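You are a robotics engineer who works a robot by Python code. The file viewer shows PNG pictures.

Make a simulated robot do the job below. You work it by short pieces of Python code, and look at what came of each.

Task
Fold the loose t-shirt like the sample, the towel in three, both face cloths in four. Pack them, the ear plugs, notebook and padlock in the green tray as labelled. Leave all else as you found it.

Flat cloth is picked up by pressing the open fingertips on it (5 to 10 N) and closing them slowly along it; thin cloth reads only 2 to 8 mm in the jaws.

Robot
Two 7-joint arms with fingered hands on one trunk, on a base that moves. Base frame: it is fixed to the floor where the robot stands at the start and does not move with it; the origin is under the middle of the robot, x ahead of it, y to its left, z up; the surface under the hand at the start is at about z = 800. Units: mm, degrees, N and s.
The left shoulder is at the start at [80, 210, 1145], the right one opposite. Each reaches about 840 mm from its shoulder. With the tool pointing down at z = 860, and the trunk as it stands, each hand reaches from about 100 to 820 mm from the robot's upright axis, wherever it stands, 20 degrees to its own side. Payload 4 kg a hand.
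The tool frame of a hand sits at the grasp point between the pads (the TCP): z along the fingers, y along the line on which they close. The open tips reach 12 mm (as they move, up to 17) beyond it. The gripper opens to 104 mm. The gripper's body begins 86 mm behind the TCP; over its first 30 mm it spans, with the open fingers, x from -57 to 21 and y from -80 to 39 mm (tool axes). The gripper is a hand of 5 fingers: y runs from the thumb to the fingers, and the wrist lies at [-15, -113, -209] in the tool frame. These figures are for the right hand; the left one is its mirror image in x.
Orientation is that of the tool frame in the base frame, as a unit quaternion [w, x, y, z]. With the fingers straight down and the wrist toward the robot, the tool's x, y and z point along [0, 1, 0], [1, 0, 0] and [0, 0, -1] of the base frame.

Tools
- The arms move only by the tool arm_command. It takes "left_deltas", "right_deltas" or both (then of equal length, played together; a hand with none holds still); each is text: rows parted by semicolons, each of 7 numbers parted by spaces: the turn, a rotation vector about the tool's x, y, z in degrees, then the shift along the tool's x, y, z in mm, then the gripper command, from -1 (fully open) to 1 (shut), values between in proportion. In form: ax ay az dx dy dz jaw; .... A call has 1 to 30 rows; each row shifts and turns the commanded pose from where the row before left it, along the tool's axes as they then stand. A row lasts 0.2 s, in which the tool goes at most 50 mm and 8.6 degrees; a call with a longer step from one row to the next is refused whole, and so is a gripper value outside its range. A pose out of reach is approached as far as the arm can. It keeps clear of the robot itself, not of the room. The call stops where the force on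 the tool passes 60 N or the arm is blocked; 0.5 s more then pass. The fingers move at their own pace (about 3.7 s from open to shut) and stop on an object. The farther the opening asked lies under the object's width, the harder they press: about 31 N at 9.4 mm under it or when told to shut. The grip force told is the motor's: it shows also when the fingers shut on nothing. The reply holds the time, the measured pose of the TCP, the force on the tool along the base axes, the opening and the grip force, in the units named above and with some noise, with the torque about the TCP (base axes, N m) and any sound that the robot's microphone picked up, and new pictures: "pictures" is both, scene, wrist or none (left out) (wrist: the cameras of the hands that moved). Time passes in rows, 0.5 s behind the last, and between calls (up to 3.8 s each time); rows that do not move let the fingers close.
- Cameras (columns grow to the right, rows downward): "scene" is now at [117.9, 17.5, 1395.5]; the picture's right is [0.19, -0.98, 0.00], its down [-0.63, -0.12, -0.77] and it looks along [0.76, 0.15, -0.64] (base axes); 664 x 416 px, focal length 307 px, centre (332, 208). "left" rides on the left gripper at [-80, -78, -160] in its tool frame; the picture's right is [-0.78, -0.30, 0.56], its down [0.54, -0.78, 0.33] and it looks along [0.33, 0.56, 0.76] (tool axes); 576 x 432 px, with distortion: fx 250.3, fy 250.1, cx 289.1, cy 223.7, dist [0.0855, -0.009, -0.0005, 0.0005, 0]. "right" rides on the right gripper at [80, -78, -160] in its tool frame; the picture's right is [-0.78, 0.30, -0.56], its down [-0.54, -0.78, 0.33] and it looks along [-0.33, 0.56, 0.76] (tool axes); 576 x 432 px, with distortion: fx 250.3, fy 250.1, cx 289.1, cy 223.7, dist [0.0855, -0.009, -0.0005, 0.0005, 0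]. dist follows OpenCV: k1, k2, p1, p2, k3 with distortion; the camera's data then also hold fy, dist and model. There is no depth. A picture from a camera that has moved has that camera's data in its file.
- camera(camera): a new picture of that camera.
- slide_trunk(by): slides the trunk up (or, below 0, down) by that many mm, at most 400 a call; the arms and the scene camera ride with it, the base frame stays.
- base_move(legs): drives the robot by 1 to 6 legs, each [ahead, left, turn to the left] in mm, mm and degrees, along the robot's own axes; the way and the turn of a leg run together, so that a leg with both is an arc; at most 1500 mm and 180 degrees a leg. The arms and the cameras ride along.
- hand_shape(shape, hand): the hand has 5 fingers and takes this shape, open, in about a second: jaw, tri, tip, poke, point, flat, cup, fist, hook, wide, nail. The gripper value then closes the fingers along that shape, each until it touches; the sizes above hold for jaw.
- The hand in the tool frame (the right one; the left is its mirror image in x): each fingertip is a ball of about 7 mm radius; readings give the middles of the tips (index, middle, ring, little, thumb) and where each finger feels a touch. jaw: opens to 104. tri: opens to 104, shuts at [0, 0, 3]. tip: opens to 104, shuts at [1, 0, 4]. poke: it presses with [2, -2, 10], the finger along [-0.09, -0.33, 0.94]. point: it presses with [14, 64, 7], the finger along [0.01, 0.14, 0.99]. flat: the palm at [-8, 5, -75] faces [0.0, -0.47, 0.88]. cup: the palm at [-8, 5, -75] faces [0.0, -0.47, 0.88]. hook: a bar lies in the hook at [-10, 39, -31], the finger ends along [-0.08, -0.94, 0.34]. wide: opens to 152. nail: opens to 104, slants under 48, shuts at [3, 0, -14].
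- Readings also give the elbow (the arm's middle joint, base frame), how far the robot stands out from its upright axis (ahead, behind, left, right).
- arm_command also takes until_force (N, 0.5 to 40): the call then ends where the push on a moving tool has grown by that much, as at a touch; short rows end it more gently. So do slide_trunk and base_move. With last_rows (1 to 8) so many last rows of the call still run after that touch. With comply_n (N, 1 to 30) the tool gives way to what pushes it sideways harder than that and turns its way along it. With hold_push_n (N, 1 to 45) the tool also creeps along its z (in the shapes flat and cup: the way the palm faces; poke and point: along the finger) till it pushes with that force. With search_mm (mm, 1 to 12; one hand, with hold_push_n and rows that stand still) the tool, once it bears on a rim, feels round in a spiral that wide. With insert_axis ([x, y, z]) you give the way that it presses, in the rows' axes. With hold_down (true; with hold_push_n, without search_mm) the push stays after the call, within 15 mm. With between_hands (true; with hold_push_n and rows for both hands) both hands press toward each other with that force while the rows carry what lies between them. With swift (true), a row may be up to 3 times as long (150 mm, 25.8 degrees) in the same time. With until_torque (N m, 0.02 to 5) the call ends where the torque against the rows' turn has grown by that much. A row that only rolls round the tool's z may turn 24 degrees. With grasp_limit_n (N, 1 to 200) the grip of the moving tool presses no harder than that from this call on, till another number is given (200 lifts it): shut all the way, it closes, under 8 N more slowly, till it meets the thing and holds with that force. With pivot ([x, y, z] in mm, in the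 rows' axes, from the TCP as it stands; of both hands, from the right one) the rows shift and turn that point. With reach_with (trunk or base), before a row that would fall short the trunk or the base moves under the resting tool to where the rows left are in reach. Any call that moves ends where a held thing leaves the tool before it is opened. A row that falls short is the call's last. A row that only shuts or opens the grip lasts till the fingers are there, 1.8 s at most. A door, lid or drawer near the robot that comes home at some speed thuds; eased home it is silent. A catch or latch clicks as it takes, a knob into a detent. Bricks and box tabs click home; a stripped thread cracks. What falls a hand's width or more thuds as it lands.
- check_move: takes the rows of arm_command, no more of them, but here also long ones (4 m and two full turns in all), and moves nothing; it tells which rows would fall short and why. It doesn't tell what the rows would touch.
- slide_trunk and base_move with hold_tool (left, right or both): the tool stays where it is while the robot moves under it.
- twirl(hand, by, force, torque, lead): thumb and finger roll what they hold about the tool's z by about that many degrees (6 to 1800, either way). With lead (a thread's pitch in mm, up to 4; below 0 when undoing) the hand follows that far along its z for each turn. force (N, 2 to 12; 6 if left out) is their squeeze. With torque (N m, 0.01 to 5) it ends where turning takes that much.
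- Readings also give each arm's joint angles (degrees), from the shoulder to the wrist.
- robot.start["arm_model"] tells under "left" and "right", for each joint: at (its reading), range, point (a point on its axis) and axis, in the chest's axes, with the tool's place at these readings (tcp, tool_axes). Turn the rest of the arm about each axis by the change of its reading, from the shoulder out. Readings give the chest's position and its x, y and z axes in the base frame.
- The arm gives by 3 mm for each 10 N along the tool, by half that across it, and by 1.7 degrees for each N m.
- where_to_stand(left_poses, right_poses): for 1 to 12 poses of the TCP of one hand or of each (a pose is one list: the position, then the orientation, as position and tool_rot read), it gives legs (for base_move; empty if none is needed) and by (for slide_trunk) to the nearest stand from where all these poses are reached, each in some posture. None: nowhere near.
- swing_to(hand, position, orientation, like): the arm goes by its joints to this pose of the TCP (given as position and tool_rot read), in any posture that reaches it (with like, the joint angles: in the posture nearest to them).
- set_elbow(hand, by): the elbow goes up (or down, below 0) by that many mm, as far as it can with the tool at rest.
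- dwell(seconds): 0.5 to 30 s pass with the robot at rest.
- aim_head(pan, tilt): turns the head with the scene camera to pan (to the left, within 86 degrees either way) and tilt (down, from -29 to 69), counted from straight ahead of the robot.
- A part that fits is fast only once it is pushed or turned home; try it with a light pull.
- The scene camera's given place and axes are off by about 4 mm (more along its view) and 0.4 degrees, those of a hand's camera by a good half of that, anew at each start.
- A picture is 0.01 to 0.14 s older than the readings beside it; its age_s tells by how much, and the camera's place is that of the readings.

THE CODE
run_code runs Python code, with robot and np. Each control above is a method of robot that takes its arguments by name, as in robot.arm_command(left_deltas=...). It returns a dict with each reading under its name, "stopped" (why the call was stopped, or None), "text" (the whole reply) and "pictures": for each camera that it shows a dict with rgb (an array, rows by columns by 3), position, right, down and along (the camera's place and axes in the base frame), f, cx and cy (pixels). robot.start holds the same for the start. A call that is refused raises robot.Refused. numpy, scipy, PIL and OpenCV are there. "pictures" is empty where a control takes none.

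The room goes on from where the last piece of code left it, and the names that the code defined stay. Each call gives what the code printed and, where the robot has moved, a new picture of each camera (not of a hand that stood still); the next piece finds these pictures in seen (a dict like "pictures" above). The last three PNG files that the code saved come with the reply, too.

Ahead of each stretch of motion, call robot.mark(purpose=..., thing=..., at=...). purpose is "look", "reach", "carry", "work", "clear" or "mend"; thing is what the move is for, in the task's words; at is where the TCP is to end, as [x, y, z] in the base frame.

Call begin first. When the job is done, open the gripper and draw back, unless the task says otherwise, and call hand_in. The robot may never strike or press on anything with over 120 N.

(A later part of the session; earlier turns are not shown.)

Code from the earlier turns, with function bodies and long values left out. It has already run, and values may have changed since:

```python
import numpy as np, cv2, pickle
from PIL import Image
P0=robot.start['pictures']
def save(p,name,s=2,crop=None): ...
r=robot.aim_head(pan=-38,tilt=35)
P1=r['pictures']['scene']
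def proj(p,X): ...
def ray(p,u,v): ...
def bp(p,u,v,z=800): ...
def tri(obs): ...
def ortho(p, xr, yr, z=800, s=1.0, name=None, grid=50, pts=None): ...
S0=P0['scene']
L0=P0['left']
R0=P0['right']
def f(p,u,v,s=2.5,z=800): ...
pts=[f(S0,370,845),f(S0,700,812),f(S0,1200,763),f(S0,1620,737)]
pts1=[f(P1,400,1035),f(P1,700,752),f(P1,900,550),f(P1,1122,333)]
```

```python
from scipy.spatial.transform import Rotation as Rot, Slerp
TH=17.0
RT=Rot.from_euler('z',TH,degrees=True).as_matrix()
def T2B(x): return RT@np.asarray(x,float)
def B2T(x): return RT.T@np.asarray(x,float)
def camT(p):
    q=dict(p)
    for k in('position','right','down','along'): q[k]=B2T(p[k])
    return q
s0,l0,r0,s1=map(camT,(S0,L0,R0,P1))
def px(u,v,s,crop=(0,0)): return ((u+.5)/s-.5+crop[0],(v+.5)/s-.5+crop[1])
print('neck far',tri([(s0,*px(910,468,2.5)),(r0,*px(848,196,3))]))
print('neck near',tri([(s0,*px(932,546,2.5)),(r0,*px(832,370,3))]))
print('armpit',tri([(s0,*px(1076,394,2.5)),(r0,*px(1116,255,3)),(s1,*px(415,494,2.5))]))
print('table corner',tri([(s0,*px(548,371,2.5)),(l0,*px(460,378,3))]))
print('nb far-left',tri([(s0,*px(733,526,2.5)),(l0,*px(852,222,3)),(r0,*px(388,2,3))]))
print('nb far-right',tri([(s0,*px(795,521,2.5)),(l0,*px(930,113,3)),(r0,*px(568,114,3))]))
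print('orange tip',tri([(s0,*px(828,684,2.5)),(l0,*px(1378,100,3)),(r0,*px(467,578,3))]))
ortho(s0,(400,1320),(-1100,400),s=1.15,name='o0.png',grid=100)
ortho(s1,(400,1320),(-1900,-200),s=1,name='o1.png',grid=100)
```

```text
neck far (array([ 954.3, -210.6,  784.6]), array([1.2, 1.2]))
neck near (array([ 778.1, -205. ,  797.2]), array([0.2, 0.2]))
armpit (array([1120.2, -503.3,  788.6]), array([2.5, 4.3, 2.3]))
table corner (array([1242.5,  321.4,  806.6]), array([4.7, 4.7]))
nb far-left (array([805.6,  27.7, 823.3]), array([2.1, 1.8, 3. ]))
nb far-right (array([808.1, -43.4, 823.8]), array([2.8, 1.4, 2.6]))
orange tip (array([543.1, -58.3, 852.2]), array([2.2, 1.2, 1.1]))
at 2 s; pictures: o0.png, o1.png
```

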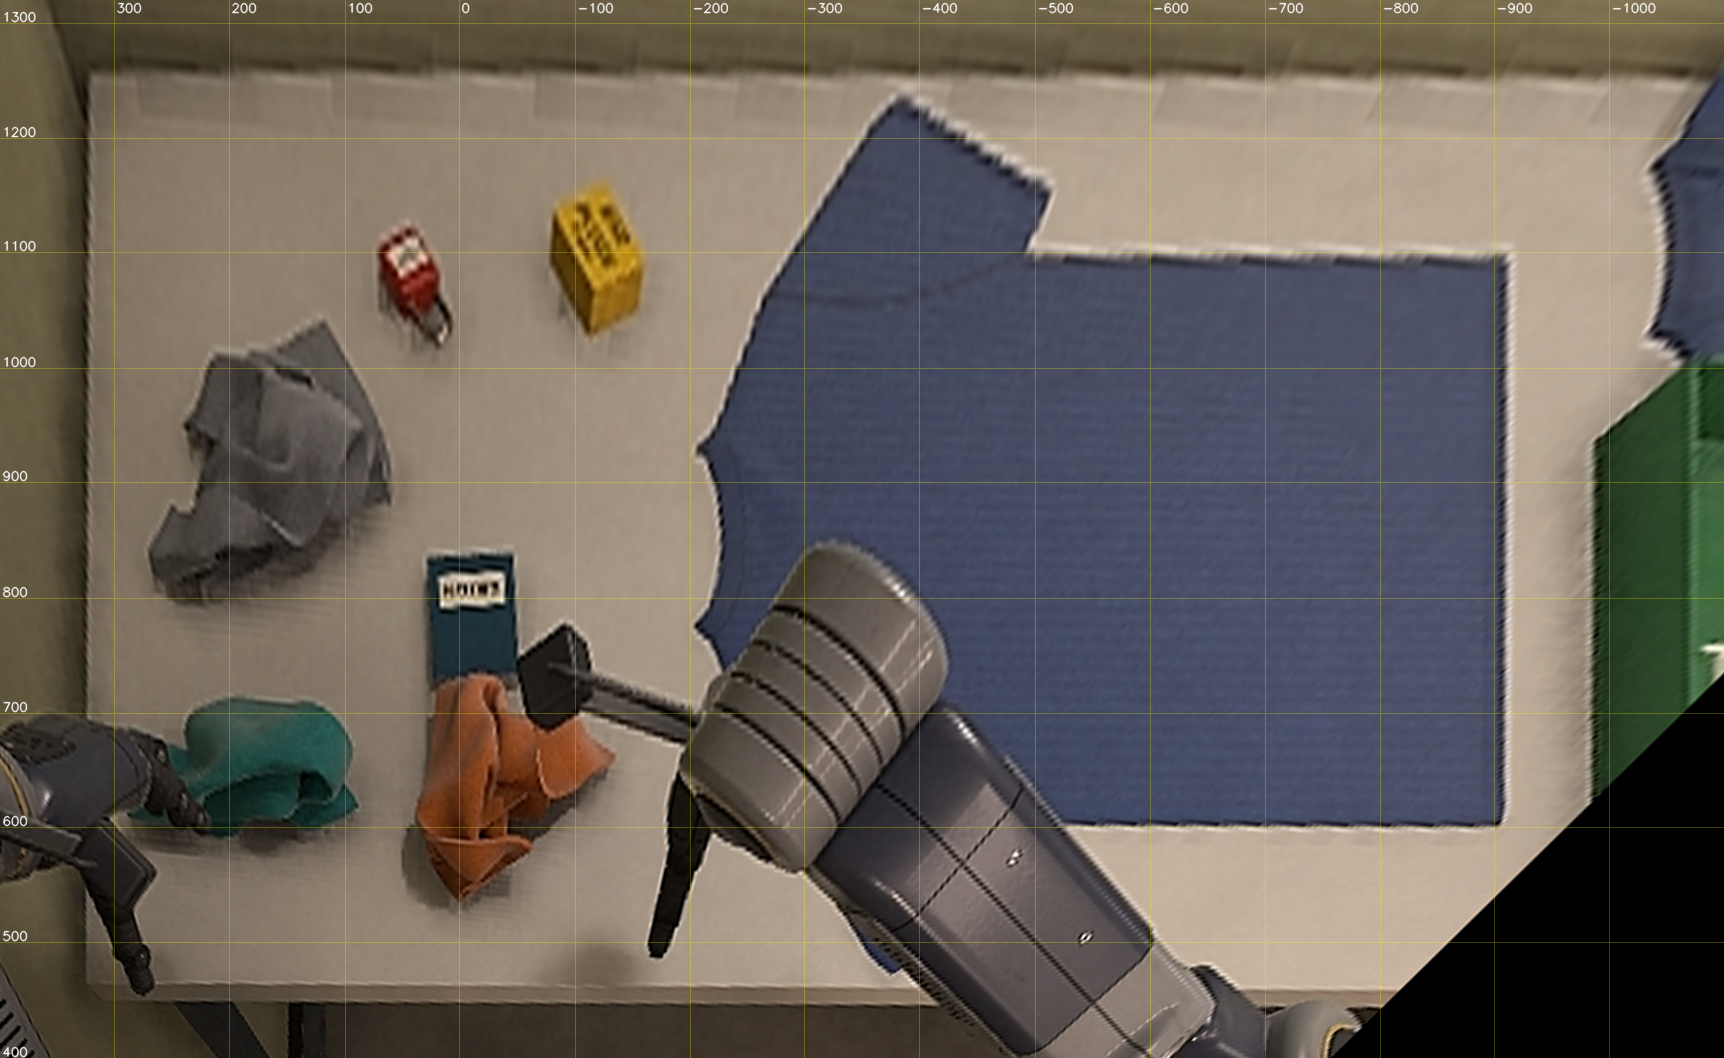

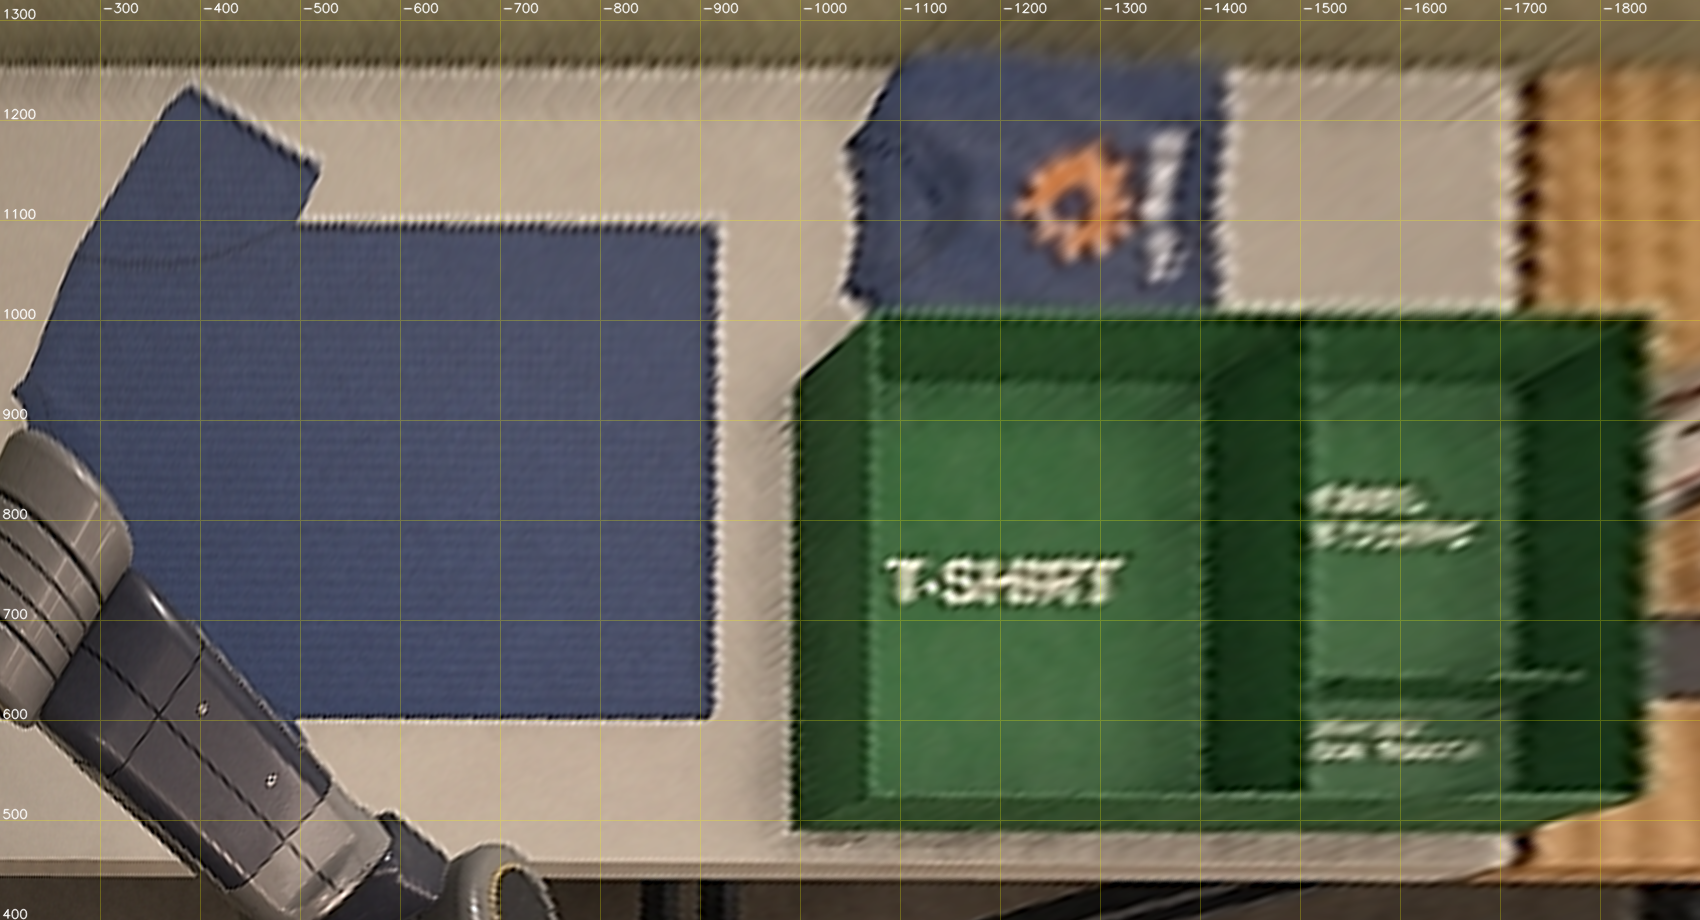

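```python
R_DOWN=np.array([[0,1,0],[1,0,0],[0,0,-1.]])  # columns: tool axes in table frame
def Rz(d): return Rot.from_euler('z',d,degrees=True).as_matrix()
def Rx(d): return Rot.from_euler('x',d,degrees=True).as_matrix()
def Ry(d): return Rot.from_euler('y',d,degrees=True).as_matrix()
def quat(R):
    q=Rot.from_matrix(R).as_quat(); return [q[3],q[0],q[1],q[2]]
def unquat(q): return Rot.from_quat([q[1],q[2],q[3],q[0]]).as_matrix()
def poseB(pT,RTl): return [float(v) for v in list(T2B(pT))+quat(RT@RTl)]
for a in (900,1000,1050,1100,1150,1200):
    try:
        r=robot.where_to_stand(left_poses=[poseB([a,-385,812],R_DOWN)],right_poses=[poseB([a-140,-890,812],R_DOWN)])
        print(a,r['text'])
    except Exception as e: print(a,e)
print(r.keys())
print('base corner',bp(l0,*px(1700,1005,3),z=250),bp(r0,*px(70,1240,3),z=250),bp(r0,*px(335,1280,3),z=250))
```

```text
900 legs: [[375.0, -300.0, 0.0]]
by: 0.0
1000 legs: [[525.0, -225.0, 0.0]]
by: 0.0
1050 legs: [[525.0, -225.0, 0.0]]
by: 0.0
1100 legs: [[525.0, -300.0, 0.0]]
by: -100.0
1150 legs: [[600.0, -375.0, 0.0]]
by: 0.0
1200 legs: [[600.0, -375.0, 0.0]]
by: -100.0
dict_keys(['stopped', 'text', 'legs', 'by', 'pictures'])
base corner [277.31683116  29.94325559 250.        ] [282.61469339  13.80675211 250.        ] [ 242.79860051 -146.07992183  250.        ]
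at 2 s; pictures: scene
```

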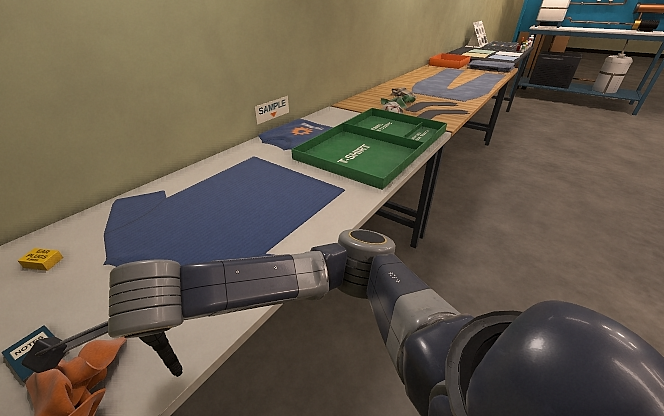

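```python
AM=robot.start['arm_model']
def fk(hand,q):
    m=AM[hand];R=np.eye(3);t=np.zeros(3);pts=[]
    for i in range(7):
        ax=np.array(m['axis'][i]);ax/=np.linalg.norm(ax);p=np.array(m['point'][i])
        pts.append(R@p+t)
        Ri=Rot.from_rotvec(ax*np.radians(q[i]-m['at'][i])).as_matrix()
        t=t+R@(p-Ri@p);R=R@Ri
    return R@np.array(m['tcp'])+t,R@np.array(m['tool_axes']).T,np.array(pts)
ST={}
def upd(r):
    for k,v in r.items():
        if k not in('pictures','text'): ST[k]=v
    return r
upd(robot.start);upd(robot.dwell(seconds=0.5))
def cur(h): return B2T(ST[h+'_position']),RT.T@unquat(ST[h+'_tool_rot'])
def rows_from(p0,R0_,path):
    out=[];p=np.array(p0,float);R=R0_
    for (p1,R1,j) in path:
        d=R.T@(np.array(p1,float)-p);w=np.degrees(Rot.from_matrix(R.T@R1).as_rotvec())
        out.append(' '.join('%.3f'%v for v in list(w)+list(d)+[j]));p=np.array(p1,float);R=R1
    return '; '.join(out)
def chk(**kw):
    a={}
    for h,path in kw.items(): a[h+'_deltas']=rows_from(*cur(h),path)
    return robot.check_move(**a)['text']
RB=RT.T@R_DOWN
for z in (790,):
  for x in (250,200,150,120,90,60):
    # fingers pointing toward the left, hand comes from the right
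    Rr=RT.T@Rz(90)@R_DOWN
    print(x,z,chk(right=[(B2T([x,0,z]),Rr,-1)]))
```

```text
250 790 every row is in reach
right fingertips at the last pose, as now bent (base frame): [[243.0, 58.0, 787.0], [260.0, 59.0, 786.0], [277.0, 59.0, 790.0], [292.0, 57.0, 809.0], [249.0, -59.0, 788.0]]
200 790 every row is in reach
right fingertips at the last pose, as now bent (base frame): [[193.0, 58.0, 787.0], [210.0, 59.0, 786.0], [227.0, 59.0, 790.0], [242.0, 57.0, 809.0], [199.0, -59.0, 788.0]]
150 790 every row is in reach
right fingertips at the last pose, as now bent (base frame): [[143.0, 58.0, 787.0], [160.0, 59.0, 786.0], [177.0, 59.0, 790.0], [192.0, 57.0, 809.0], [149.0, -59.0, 788.0]]
120 790 every row is in reach
right fingertips at the last pose, as now bent (base frame): [[113.0, 58.0, 787.0], [130.0, 59.0, 786.0], [147.0, 59.0, 790.0], [162.0, 57.0, 809.0], [119.0, -59.0, 788.0]]
90 790 every row is in reach
right fingertips at the last pose, as now bent (base frame): [[83.0, 58.0, 787.0], [100.0, 59.0, 786.0], [117.0, 59.0, 790.0], [132.0, 57.0, 809.0], [89.0, -59.0, 788.0]]
60 790 every row is in reach
right fingertips at the last pose, as now bent (base frame): [[53.0, 58.0, 787.0], [70.0, 59.0, 786.0], [87.0, 59.0, 790.0], [102.0, 57.0, 809.0], [59.0, -59.0, 788.0]]
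at 2 s; pictures: scene
```

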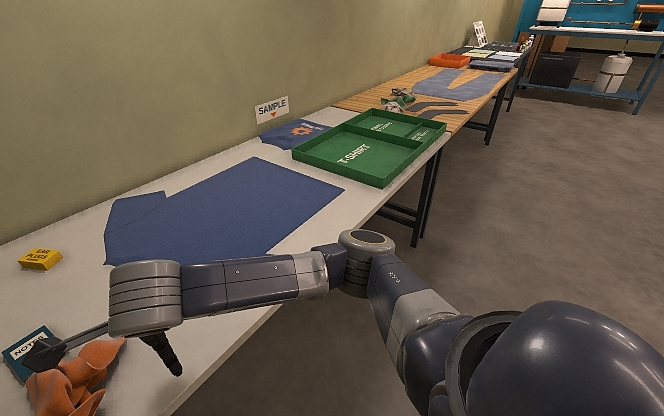

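```python
for z in (790,900,1000):
  for x in (100,60,30,0,-30,-60,-100):
    Rr=RT.T@Rz(90)@R_DOWN
    t=chk(right=[(B2T([250,0,z]),Rr,-1),(B2T([x,0,z]),Rr,-1)])
    print(x,z,t.split('right fingertips')[0].strip()[:260])
```

```text
100 790 every row is in reach
60 790 every row is in reach
30 790 every row is in reach
0 790 every row is in reach
-30 790 every row is in reach
-60 790 right hand would fall short: row 2 (row 2: the arm would meet the robot's body; short by 25.0 mm and 0.0 degrees; no clear posture reaches the last pose from here; it does with the base -71.0 mm ahead and 71.0 to the left; with reach_with the robot looks for a
-100 790 right hand would fall short: row 2 (row 2: the arm would meet the robot's body; short by 66.0 mm and 0.0 degrees; no clear posture reaches the last pose from here; it does with the base -71.0 mm ahead and 71.0 to the left; with reach_with the robot looks for a
100 900 right hand would fall short: row 2 (row 2: the arm would meet the robot's body; short by 70.0 mm and 0.0 degrees; the last pose is in reach with the trunk moved by 100.0 mm; with reach_with the robot looks for a place from which the rows are in reach)
60 900 right hand would fall short: row 2 (row 2: the arm would meet the robot's body; short by 111.0 mm and 0.0 degrees; the last pose is in reach with the trunk moved by 100.0 mm; with reach_with the robot looks for a place from which the rows are in reach)
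30 900 right hand would fall short: row 2 (row 2: the arm would meet the robot's body; short by 140.0 mm and 0.0 degrees; the last pose is in reach with the trunk moved by 100.0 mm; with reach_with the robot looks for a place from which the rows are in reach)
0 900 right hand would fall short: row 2 (row 2: the arm would meet the robot's body; short by 170.0 mm and 0.0 degrees; the last pose is in reach with the trunk moved by 50.0 mm; with reach_with the robot looks for a place from which the rows are in reach)
-30 900 right hand would fall short: row 2 (row 2: the arm would meet the robot's body; short by 201.0 mm and 0.0 degrees; the last pose is in reach with the trunk moved by 50.0 mm; with reach_with the robot looks for a place from which the rows are in reach)
-60 900 right hand would fall short: row 2 (row 2: the arm would meet the robot's body; short by 231.0 mm and 0.0 degrees; no clear posture reaches the last pose from here; it does with the base -71.0 mm ahead and -71.0 to the left; with reach_with the robot looks for
-100 900 right hand would fall short: row 2 (row 2: the arm would meet the robot's body; short by 270.0 mm and 0.0 degrees; no clear posture reaches the last pose from here; it does with the base -71.0 mm ahead and -71.0 to the left; with reach_with the robot looks for
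100 1000 right hand would fall short: row 2 (row 2: the arm would meet the robot's body; short by 56.0 mm and 0.0 degrees; the last pose is in reach with the trunk moved by 200.0 mm; with reach_with the robot looks for a place from which the rows are in reach)
60 1000 right hand would fall short: row 2 (row 2: the arm would meet the robot's body; short by 97.0 mm and 0.0 degrees; the last pose is in reach with the trunk moved by 200.0 mm; with reach_with the robot looks for a place from which the rows are in reach)
30 1000 right hand would fall short: row 2 (row 2: the arm would meet the robot's body; short by 127.0 mm and 0.0 degrees; the last pose is in reach with the trunk moved by 200.0 mm; with reach_with the robot looks for a place from which the rows are in reach)
0 1000 right hand would fall short: row 2 (row 2: the arm would meet the robot's body; short by 156.0 mm and 0.0 degrees; the last pose is in reach with the trunk moved by 150.0 mm; with reach_with the robot looks for a place from which the rows are in reach)
-30 1000 right hand would fall short: row 2 (row 2: the arm would meet the robot's body; short by 185.0 mm and 0.0 degrees; the last pose is in reach with the trunk moved by 150.0 mm; with reach_with the robot looks for a place from which the rows are in reach)
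-60 1000 right hand would fall short: row 2 (row 2: the arm would meet the robot's body; short by 216.0 mm and 0.0 degrees; no clear posture reaches the last pose from here; it does with the base -71.0 mm ahead and -71.0 to the left and the trunk moved by 150.0; with r
-100 1000 right hand would fall short: row 2 (row 2: the arm would meet the robot's body; short by 256.0 mm and 0.0 degrees; no clear posture reaches the last pose from here; it does with the base -100.0 mm ahead and 0.0 to the left and the trunk moved by 150.0; with re
at 2 s; pictures: scene
```

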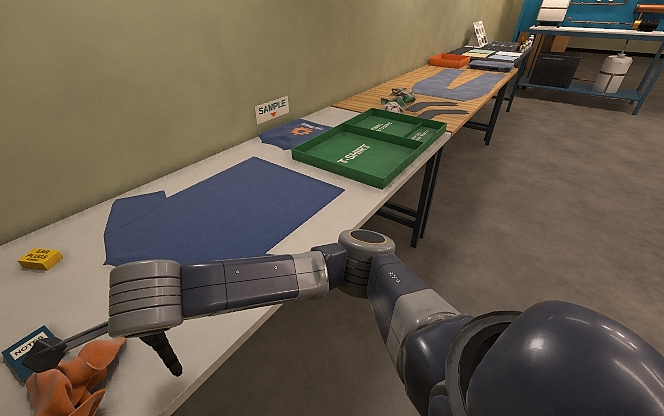

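```python
from scipy.optimize import least_squares
def ik(hand,pc,Rc,q0=None,tries=4):
    lim=np.array(AM[hand]['range'],float);best=None
    seeds=[q0 if q0 is not None else AM['right']['at'] if hand=='right' else AM['left']['at']]
    sg=1 if hand=='left' else -1
    seeds+=[[30,50,sg*-40*sg,100,35,-90,0],[10,70,-70,100,40,-90,sg*-60],[60,30,-20,100,30,-80,0]]
    for s in seeds[:tries]:
        def res(q):
            p,R,_=fk(hand,q)
            mid=lim.mean(1);half=(lim[:,1]-lim[:,0])/2
            return np.r_[p-pc,Rot.from_matrix(Rc.T@R).as_rotvec()*300,((q-mid)/half)**3*1.0]
        s=np.clip(s,lim[:,0]+1,lim[:,1]-1)
        o=least_squares(res,s,bounds=(lim[:,0],lim[:,1]),max_nfev=60)
        e=np.linalg.norm(o.fun[:6])
        if best is None or o.cost<best[2]: best=(o.x,e,o.cost)
        if e<.5: break
    return best[0],best[1]
for cz in (1200,1260):
  for z in (812,1050):
    for x in (150,200,250,300,600,700,740,770):
        q,e=ik('left',np.array([x,250,z-cz]),R_DOWN)
        print(cz,z,x,q.round(),round(e,1),(fk('left',q)[2][3]+[0,0,cz]).round())
print('leg foot',bp(s1,*px(1036,615,2.5),z=0),'wall skirting',bp(l0,*px(1140,978,3),z=60),bp(l0,*px(1425,1290,3),z=60))
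def vplane(p,a,b):
    n=np.cross(ray(p,*a),ray(p,*b));return n,n@p['position']
n1,d1=vplane(s0,px(436,0,2.5),px(538,365,2.5));n2,d2=vplane(l0,px(0,103,3),px(455,383,3))
print('wall corner',np.linalg.solve(np.array([n1,n2,[0,0,1]]),[d1,d2,900]))
```

```text
1200 812 150 [ 66. -56.  20. 135.  54. -77. -87.] 0.0 [ -22.  -29. 1046.]
1200 812 200 [ 52. -52.   9. 136.  41. -67. -67.] 0.0 [ -72.   10. 1032.]
1200 812 250 [ 41. -43.   1. 134.  27. -65. -47.] 0.0 [-87.  66. 994.]
1200 812 300 [ 30. -31.  -2. 130.  17. -67. -31.] 0.0 [-71. 126. 953.]
1200 812 600 [ 40.  38. -53.  75.  22. -63.  13.] 0.0 [201. 335. 957.]
1200 812 700 [ 23.  54. -46.  43.  31. -51.   9.] 0.0 [ 290.  314. 1015.]
1200 812 740 [ 12.  62. -33.  23.  29. -45.   0.] 0.0 [ 327.  275. 1046.]
1200 812 770 [  6.  72. -44.   2.  48. -36.  -8.] 8.4 [ 355.  253. 1094.]
1200 1050 150 [ -13.  -66.  142.  147.  138. -102.  -10.] 37.5 [-186.  256. 1063.]
1200 1050 200 [ 107.   64.  -26.  147.  113. -115.   32.] 42.8 [  -7.  457. 1053.]
1200 1050 250 [  89.   65.  -39.  147.   91. -114.   41.] 25.3 [  71.  476. 1061.]
1200 1050 300 [ 93.  80. -59. 146.  81. -92.  48.] 0.0 [  47.  502. 1137.]
1200 1050 600 [ 44.  76. -60.  85.  52. -85.  28.] 0.0 [ 273.  421. 1116.]
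1200 1050 700 [ 28.  80. -52.  54.  47. -77.  16.] 0.0 [ 330.  359. 1135.]
1200 1050 740 [ 20.  83. -48.  38.  46. -72.   9.] 0.0 [ 351.  324. 1153.]
1200 1050 770 [ 11.  87. -32.  19.  33. -67.  -0.] 0.0 [ 369.  275. 1171.]
1260 812 150 [ 63. -53.  16. 123.  53. -68. -91.] 0.0 [ -31.  -18. 1096.]
1260 812 200 [ 51. -50.   7. 124.  43. -58. -73.] 0.0 [ -74.   18. 1084.]
1260 812 250 [ 47. -43.  -1. 123.  30. -56. -58.] 0.0 [ -73.   51. 1053.]
1260 812 300 [ 40. -33.  -7. 119.  20. -57. -42.] 0.0 [ -61.   94. 1020.]
1260 812 600 [ 32.  30. -39.  67.  16. -55.   5.] 0.0 [188. 292. 993.]
1260 812 700 [ 16.  51. -35.  32.  26. -42.   3.] 0.0 [ 289.  284. 1060.]
1260 812 740 [  6.  66. -29.   2.  35. -30. -10.] 2.1 [ 341.  248. 1121.]
1260 812 770 [  6.  66. -61.   2.  65. -28.  -8.] 26.8 [ 345.  256. 1132.]
1260 1050 150 [  18.  -53.   95.  147.  108. -101.  -45.] 50.4 [-144.  116. 1079.]
1260 1050 200 [-30. -51. 102. 147.  89. -94.  -9.] 59.3 [-131.  306. 1067.]
1260 1050 250 [-68. -53. 106. 147.  68. -96.  21.] 40.3 [ -28.  420. 1074.]
1260 1050 300 [  93.   43.  -71.  147.   50. -106.   26.] 7.7 [  50.  408. 1037.]
1260 1050 600 [ 46.  68. -65.  86.  47. -79.  28.] 0.0 [ 257.  419. 1141.]
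1260 1050 700 [ 30.  75. -60.  56.  49. -69.  18.] 0.0 [ 317.  368. 1174.]
1260 1050 740 [ 21.  77. -50.  39.  44. -66.  10.] 0.0 [ 343.  326. 1181.]
1260 1050 770 [ 12.  81. -38.  22.  37. -62.   1.] 0.0 [ 362.  283. 1199.]
leg foot [  513.10069215 -1674.03233144     0.        ] wall skirting [551.41160242 354.39118045  60.        ] [226.32230605 346.67847654  60.        ]
wall corner [1292.11186822  346.0463401   900.        ]
at 2 s; pictures: none, as the robot has not moved
```

```python
def baseT():
    x,y,h=ST['robot x, y, heading'];p=B2T([x,y,0]);return p[0],p[1],h-TH
def leg_to(a,b,h=0,frm=None):
    a0,b0,h0=frm if frm is not None else baseT()
    d=Rz(-h0)@np.array([a-a0,b-b0,0]);t=np.radians(h-h0)
    if abs(t)>1e-4:
        V=np.array([[np.sin(t),-(1-np.cos(t))],[1-np.cos(t),np.sin(t)]])/t;d=np.linalg.solve(V,d[:2])
    return [float(d[0]),float(d[1]),float(h-h0)]
def st(r=None):
    if r is not None:
        upd(r)
        if r.get('stopped'): print('STOPPED',r['stopped'])
        for l in r['text'].split('\n'):
            k=l.split(':')[0]
            if k not in ST and k not in('at',): print('  |',l[:300])
            elif any(w in k for w in('sound','touch','feel','note')): print('  |',l[:300])
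    for h in('left','right'):
        p,R=cur(h);rv=np.degrees(Rot.from_matrix(R@R_DOWN.T).as_rotvec())
        print(h,p.round(1),'rv',rv.round(1),'F',B2T(ST[h+'_ft_force']).round(1),'w',ST[h+'_grip_width'],'gf',ST[h+'_grip_force'],'elb',B2T(ST[h+'_elbow']).round(),'q',np.round(ST[h+'_joint angles']).astype(int).tolist())
    print('base',np.round(baseT(),1),'chest z',ST['chest position'][2],'t',ST['clock'])
def mark(purpose,thing,atT): robot.mark(purpose=purpose,thing=thing,at=[float(v) for v in T2B(atT)])
mark('reach','t-shirt',[600,-640,1000])
upd(robot.slide_trunk(by=70))
lg=leg_to(110,-640,0);print(lg)
r=robot.base_move(legs=[lg]);st(r)
r=robot.aim_head(pan=-15,tilt=45);upd(r)
s2=camT(r['pictures']['scene'])
ortho(s2,(400,1320),(-1750,-100),s=1.1,name='o0.png',grid=100)
```

```text
[202.20859761737552, -617.7490817661945, 17.1]
left [ 471.4 -311.   993.8] rv [0.1 0.2 0.5] F [-0.3 -0.1  0.1] w 103.6 gf 0.1 elb [ 218. -319.  937.] q [66, 26, -32, 130, 35, -113, -7]
right [ 596.9 -647.  1008.3] rv [0.1 0.2 0.6] F [-0.3  1.8 -0.4] w 103.7 gf 0.0 elb [ 455. -945. 1121.] q [17, 73, -74, 102, 39, -99, 71]
base [ 103.4 -641.1    0.7] chest z 1214.9 t 7.0
at 8 s; pictures: scene, right, left, o0.png
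```

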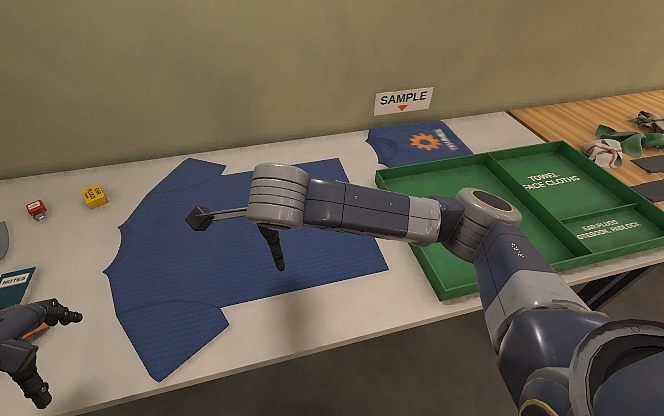

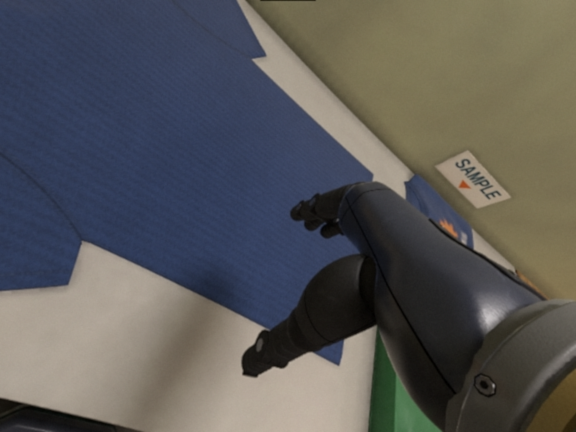

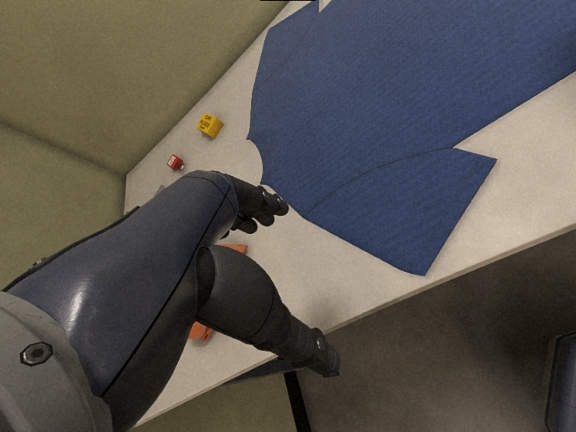

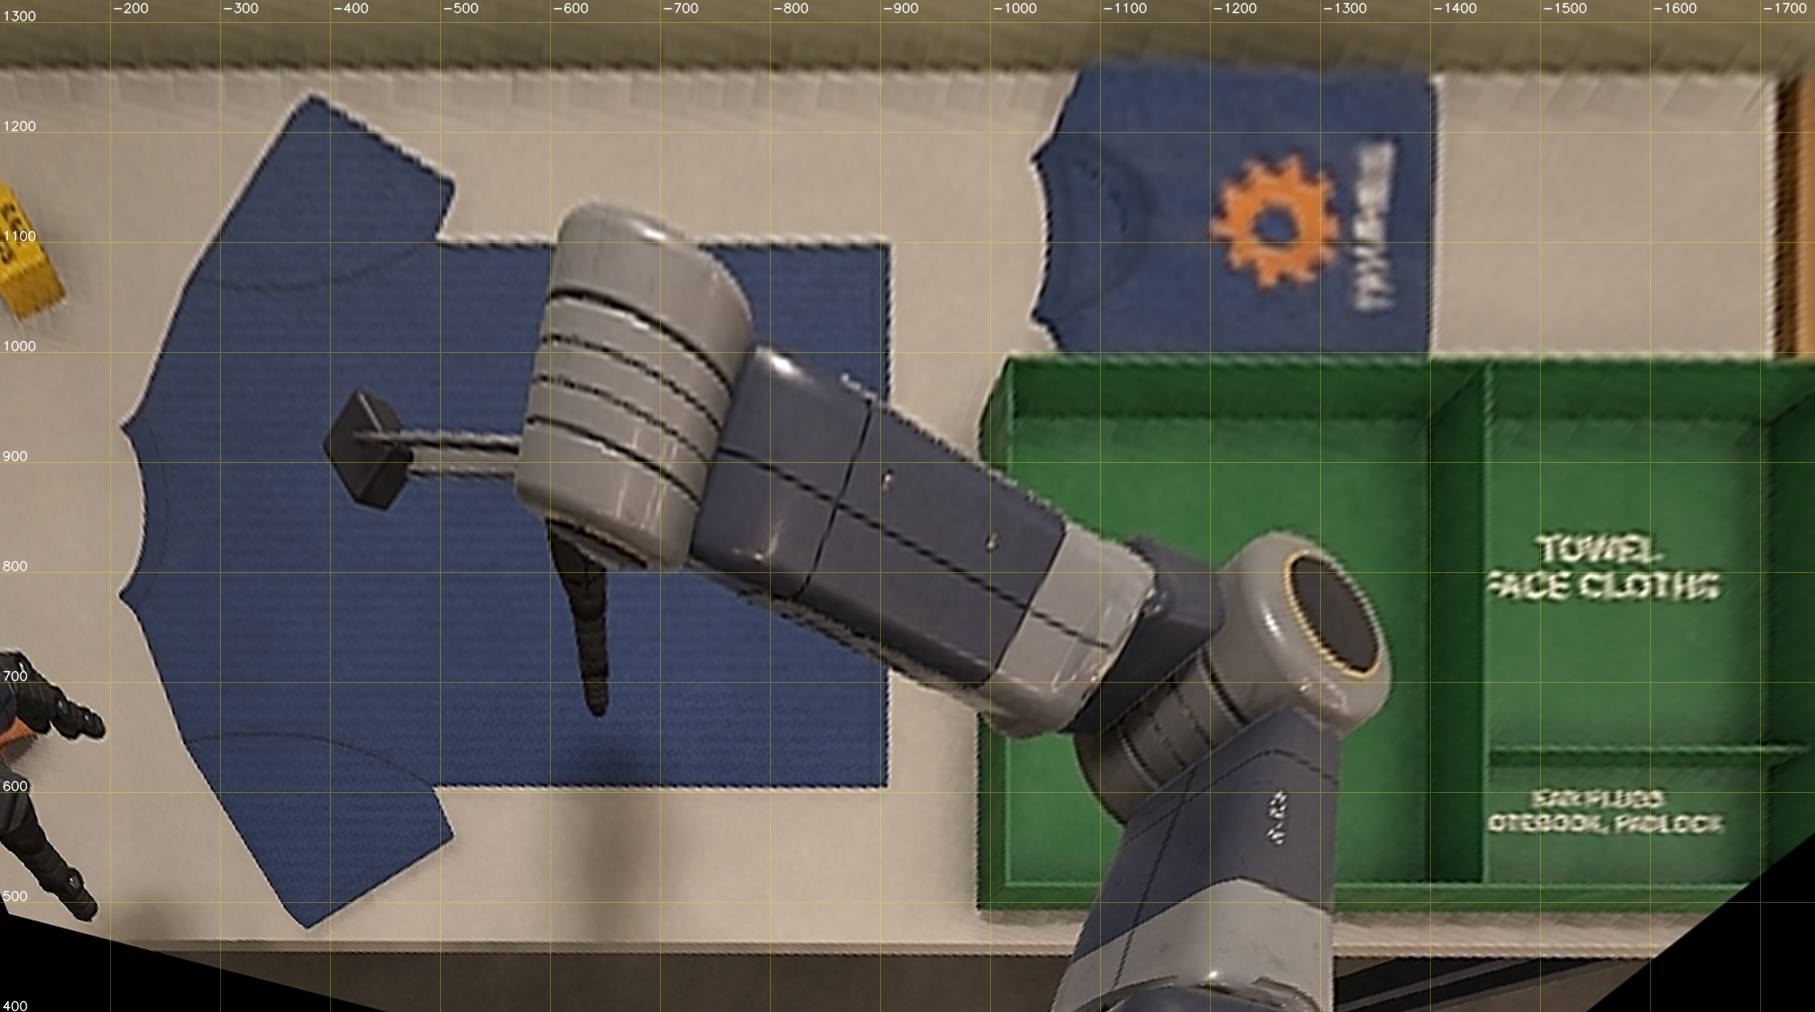

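```python
def grab(c,n=1):
    ps=[robot.camera(camera=c)['pictures'][c] for i in range(n)]
    p=camT(ps[0]);p['rgb']=np.mean([q['rgb'].astype(float) for q in ps],0).round().astype(np.uint8);return p
s2=grab('scene',6);l2=grab('left',4);r2=grab('right',4)
save(s2,'a.png',10,crop=(355,105,485,180))
A=ortho(l2,(440,900),(-950,-150),s=1.5,name='b.png')
A=ortho(r2,(440,900),(-1050,-250),s=1.5,name='c.png')
print(ST['clock'])
```

```text
8.2
at 8 s; pictures: a.png, b.png, c.png
```

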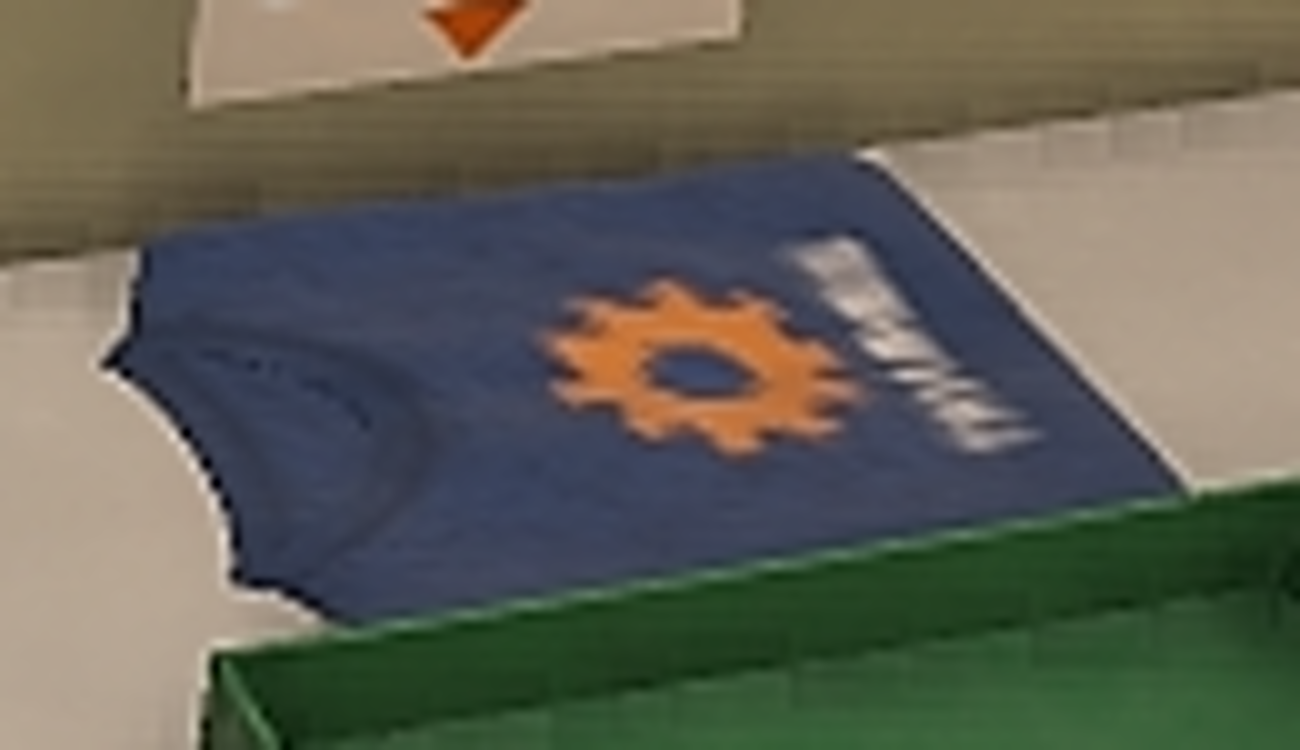

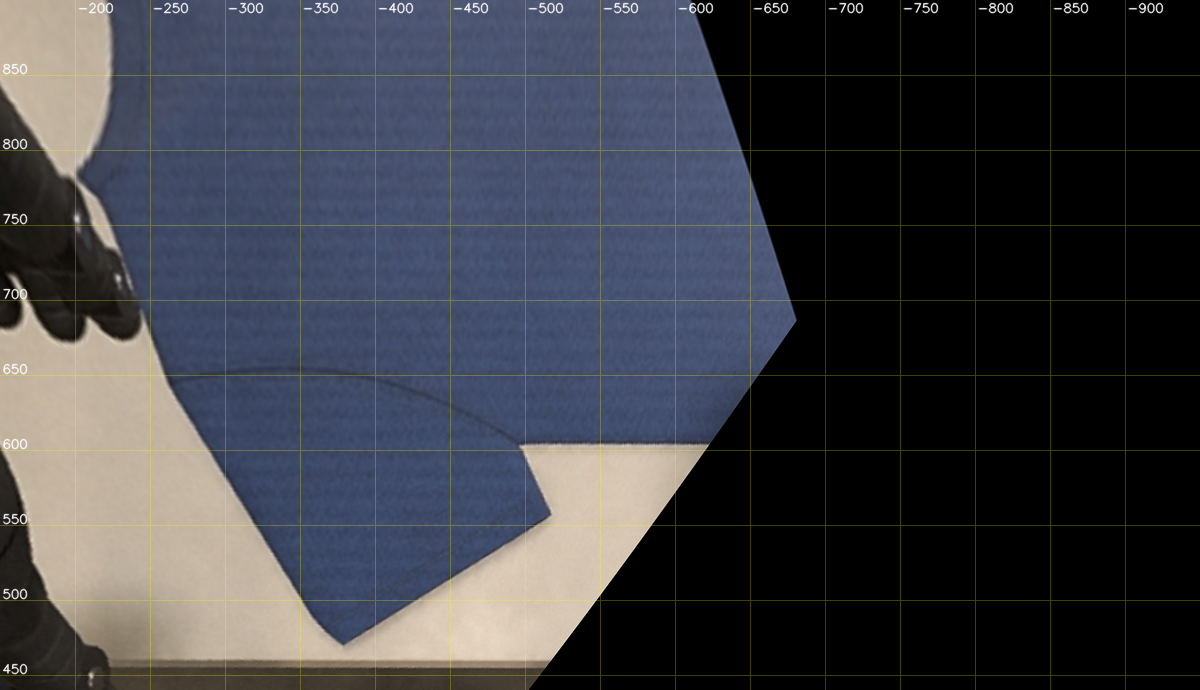

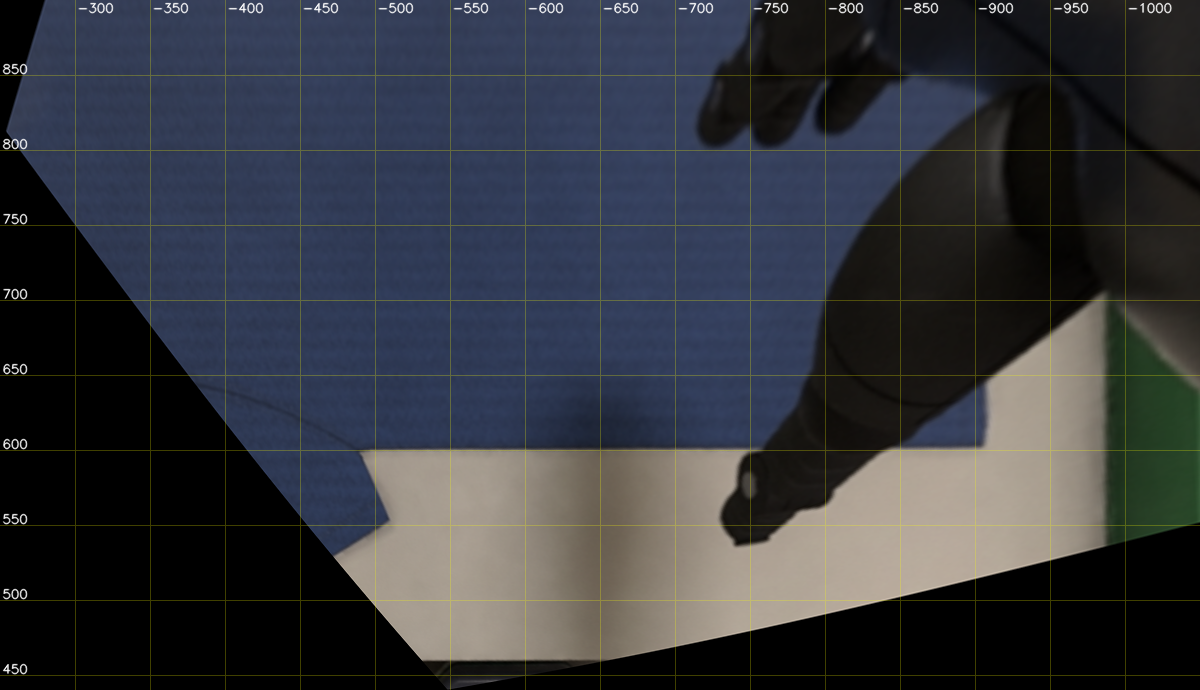

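```python
from scipy.interpolate import PchipInterpolator
JAW={'left':-1.,'right':-1.}
def jw(w): return float(np.clip(1-2*w/104,-1,1))
def plan(way,step=35,ang=7,ease=True,n=None):
    """way: {hand:[(pos,R|None,jaw|None),...]} same count; smooth path through the waypoints"""
    H=list(way);K=len(way[H[0]]);P={};Rs={};J={}
    for h in H:
        p,R=cur(h);P[h]=[p];Rs[h]=[R];J[h]=[JAW[h]]
        for w in way[h]:
            P[h].append(np.array(w[0],float) if w[0] is not None else P[h][-1]);Rs[h].append(w[1] if len(w)>1 and w[1] is not None else Rs[h][-1]);J[h].append(w[2] if len(w)>2 and w[2] is not None else J[h][-1])
    seg=[max(max(np.linalg.norm(P[h][i+1]-P[h][i])/step,np.degrees(Rot.from_matrix(Rs[h][i].T@Rs[h][i+1]).magnitude())/ang,.3) for h in H) for i in range(K)]
    t=np.r_[0,np.cumsum(seg)];N=n or max(1,int(np.ceil(t[-1]))+(1 if ease and t[-1]>2 else 0))
    while True:
        w=np.ones(N)
        if ease and N>=4: w[0]=w[-1]=.5
        s=np.cumsum(w)/w.sum()*t[-1];s[-1]=t[-1]
        out={};ok=True
        for h in H:
            pp=PchipInterpolator(t,np.array(P[h]))(s) if K>1 else P[h][0]+np.outer(s/t[-1],P[h][1]-P[h][0])
            rr=Slerp(t,Rot.from_matrix(Rs[h]))(s).as_matrix();jj=np.interp(s,t,J[h])
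            out[h]=list(zip(pp,rr,jj))
            d=np.linalg.norm(np.diff(np.vstack([P[h][0],pp]),axis=0),axis=1).max()
            ra=[Rs[h][0]]+list(rr);da=max(np.degrees(Rot.from_matrix(ra[i].T@ra[i+1]).magnitude()) for i in range(N))
            if d>49 or da>8.4: ok=False
        if ok: return out
        N+=1
def run(paths,quiet=False,**kw):
    H=list(paths);N=len(paths[H[0]]);i=0;start={h:cur(h) for h in H}
    nch=int(np.ceil(N/30));sz=int(np.ceil(N/nch))
    while i<N:
        a={h+'_deltas':rows_from(*start[h],paths[h][i:i+sz]) for h in H}
        r=robot.arm_command(**a,**kw);upd(r)
        for h in H:
            q=paths[h][min(i+sz,N)-1];JAW[h]=q[2];start[h]=(q[0],q[1])
        i+=sz
        if r['stopped']: break
    if not quiet or r['stopped']: st(r)
    return r
def go(step=35,ang=7,ease=True,n=None,left=None,right=None,dry=False,**kw):
    way={h:w for h,w in(('left',left),('right',right)) if w is not None}
    pa=plan(way,step,ang,ease,n)
    N=len(next(iter(pa.values())))
    sub={h:[p[i] for i in sorted(set(np.linspace(0,N-1,min(N,30)).round().astype(int)))] for h,p in pa.items()}
    t=chk(**sub)
    if dry or 'fall short' in t:
        print('rows',N,'CHECK:',t);return None
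    return run(pa,**kw)
def still(hands,jaws,**kw):
    a={h+'_deltas':'; '.join('0 0 0 0 0 0 %.3f'%j for j in jaws) for h in hands}
    r=robot.arm_command(**a,**kw)
    for h in hands: JAW[h]=jaws[-1]
    st(r);return r
def tips(h):
    p,R=cur(h);return (p+np.array(ST[h+'_fingertips'])@R.T).round(1)
mark('reach','t-shirt',[505,-381,830])
J40=jw(40)
r=go(left=[([500,-370,890],R_DOWN,J40),([503,-381,832],R_DOWN,J40)],right=[([630,-865,900],R_DOWN,J40),([633,-886,832],R_DOWN,J40)],step=30)
print(tips('left'),tips('right'),ST['left_fingertips'])
```

```text
left [ 502.5 -381.6  832.5] rv [0.  0.3 0.1] F [ 1.2 -0.3  0.2] w 40.9 gf 0.1 elb [ 138. -481.  922.] q [62, -10, -41, 118, 8, -76, -23]
right [ 632.3 -886.6  831.9] rv [0.2 0.1 0.1] F [ 1.2  3.2 -2.1] w 41.4 gf 0.0 elb [  269. -1072.  1033.] q [65, 52, -94, 94, 31, -58, 37]
base [ 103.2 -640.7    0.7] chest z 1214.7 t 11.5
[[ 529.2 -387.1  828.4]
 [ 530.6 -370.3  829. ]
 [ 530.5 -354.7  832.6]
 [ 532.7 -340.1  844.6]
 [ 474.8 -381.7  829.6]] [[ 658.8 -880.6  827.6]
 [ 659.  -897.6  827.8]
 [ 660.6 -913.1  832.4]
 [ 662.4 -928.7  843.5]
 [ 604.6 -886.6  828.6]] [[-5.6, 26.7, 3.9], [11.2, 28.1, 3.4], [26.8, 28.0, -0.2], [41.5, 30.2, -12.2], [-0.1, -27.7, 3.1]]
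at 12 s; pictures: scene, right, left
```

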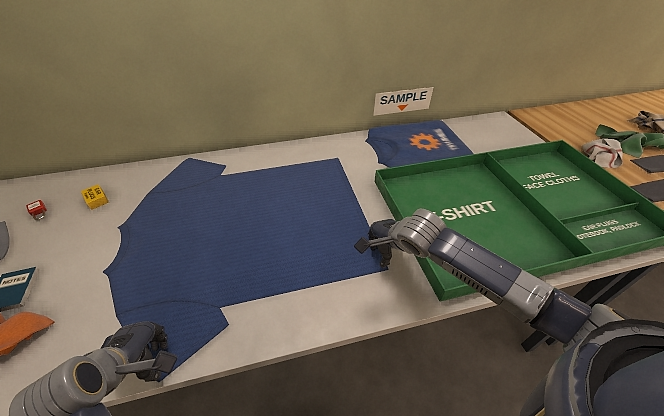

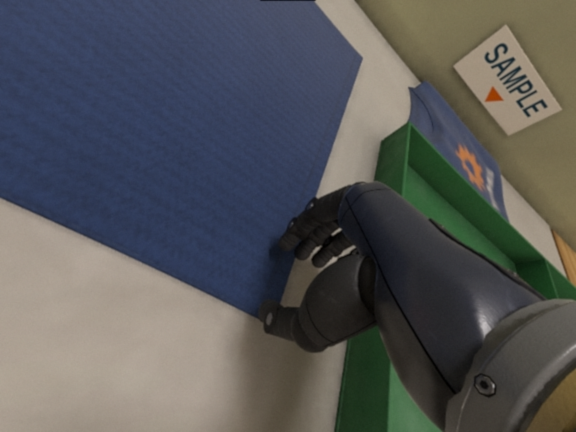

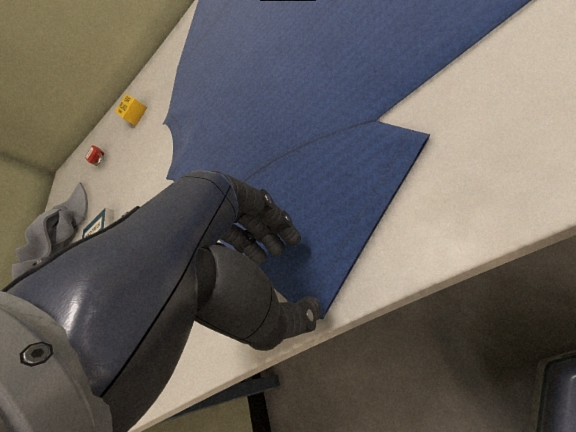

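```python
mark('reach','t-shirt',[507,-381,812])
r=go(left=[([507,-381,817],R_DOWN)],right=[([636,-886,817],R_DOWN)],step=10,quiet=True)
r=still(['left','right'],[J40]*4,hold_push_n=7)
print(r['text'])
```

```text
left [ 506.8 -380.6  812.7] rv [ 0.  -0.4  0.1] F [1.2 0.2 8.6] w 41.4 gf 0.0 elb [ 134. -488.  924.] q [61, -12, -40, 114, 8, -71, -26]
right [ 636.6 -885.9  812.7] rv [ 0.1 -0.7  0.2] F [0.3 2.1 7.7] w 41.9 gf 0.0 elb [  268. -1064.  1024.] q [65, 50, -95, 91, 28, -55, 37]
base [ 103.2 -640.7    0.7] chest z 1214.9 t 13.7
clock: 13.7
left_position: [595.9, -215.8, 812.7]
left_tool_rot: [0.002, 0.594, 0.804, 0.003]
left_ft_force: [1.1, 0.5, 8.6]
left_mean force: [1.01, 0.46, 4.56]
left_torque: [-0.07, 0.2, -0.11]
left_grip_width: 41.4
left_grip_force: 0.0
left_shape: jaw
left_fingertips: [[-5.6, 26.7, 3.9], [11.1, 26.7, 3.5], [26.8, 28.0, -0.2], [41.5, 30.2, -12.2], [-0.1, -27.7, 3.1]]
left_joint angles: [61.4, -11.6, -39.5, 114.1, 8.2, -71.0, -25.5]
left_elbow: [271.0, -427.0, 924.0]
right_position: [867.8, -661.1, 812.7]
right_tool_rot: [0.003, 0.593, 0.805, 0.005]
right_ft_force: [-0.3, 2.1, 7.7]
right_mean force: [-0.36, 1.88, 3.62]
right_torque: [-0.38, -0.17, -0.22]
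right_grip_width: 41.9
right_grip_force: 0.0
right_shape: jaw
right_fingertips: [[6.0, 26.5, 4.3], [-10.7, 27.3, 2.6], [-26.5, 28.2, -0.7], [-42.1, 30.0, -11.8], [-0.5, -28.9, 2.7]]
right_joint angles: [64.8, 50.1, -95.0, 91.3, 28.3, -55.0, 37.1]
right_elbow: [567.0, -939.0, 1024.0]
left joints allow a turn about the tool's z of: [220.0, -90.0]
right joints allow a turn about the tool's z of: [170.0, -170.0]
trunk travel left (down, up): [-590.0, 250.0]
robot x, y, heading: [286.0, -582.5, 17.7]
stands out: [590.0, 270.0, 320.0, 500.0]
chest position: [285.8, -580.4, 1214.9]
chest axes: [[0.9534, 0.3016, -0.0001], [-0.3016, 0.9534, 0.0006], [0.0002, -0.0005, 1.0]]
head pan, tilt: [-15.1, 44.9]
at 14 s; pictures: scene, right, left
```

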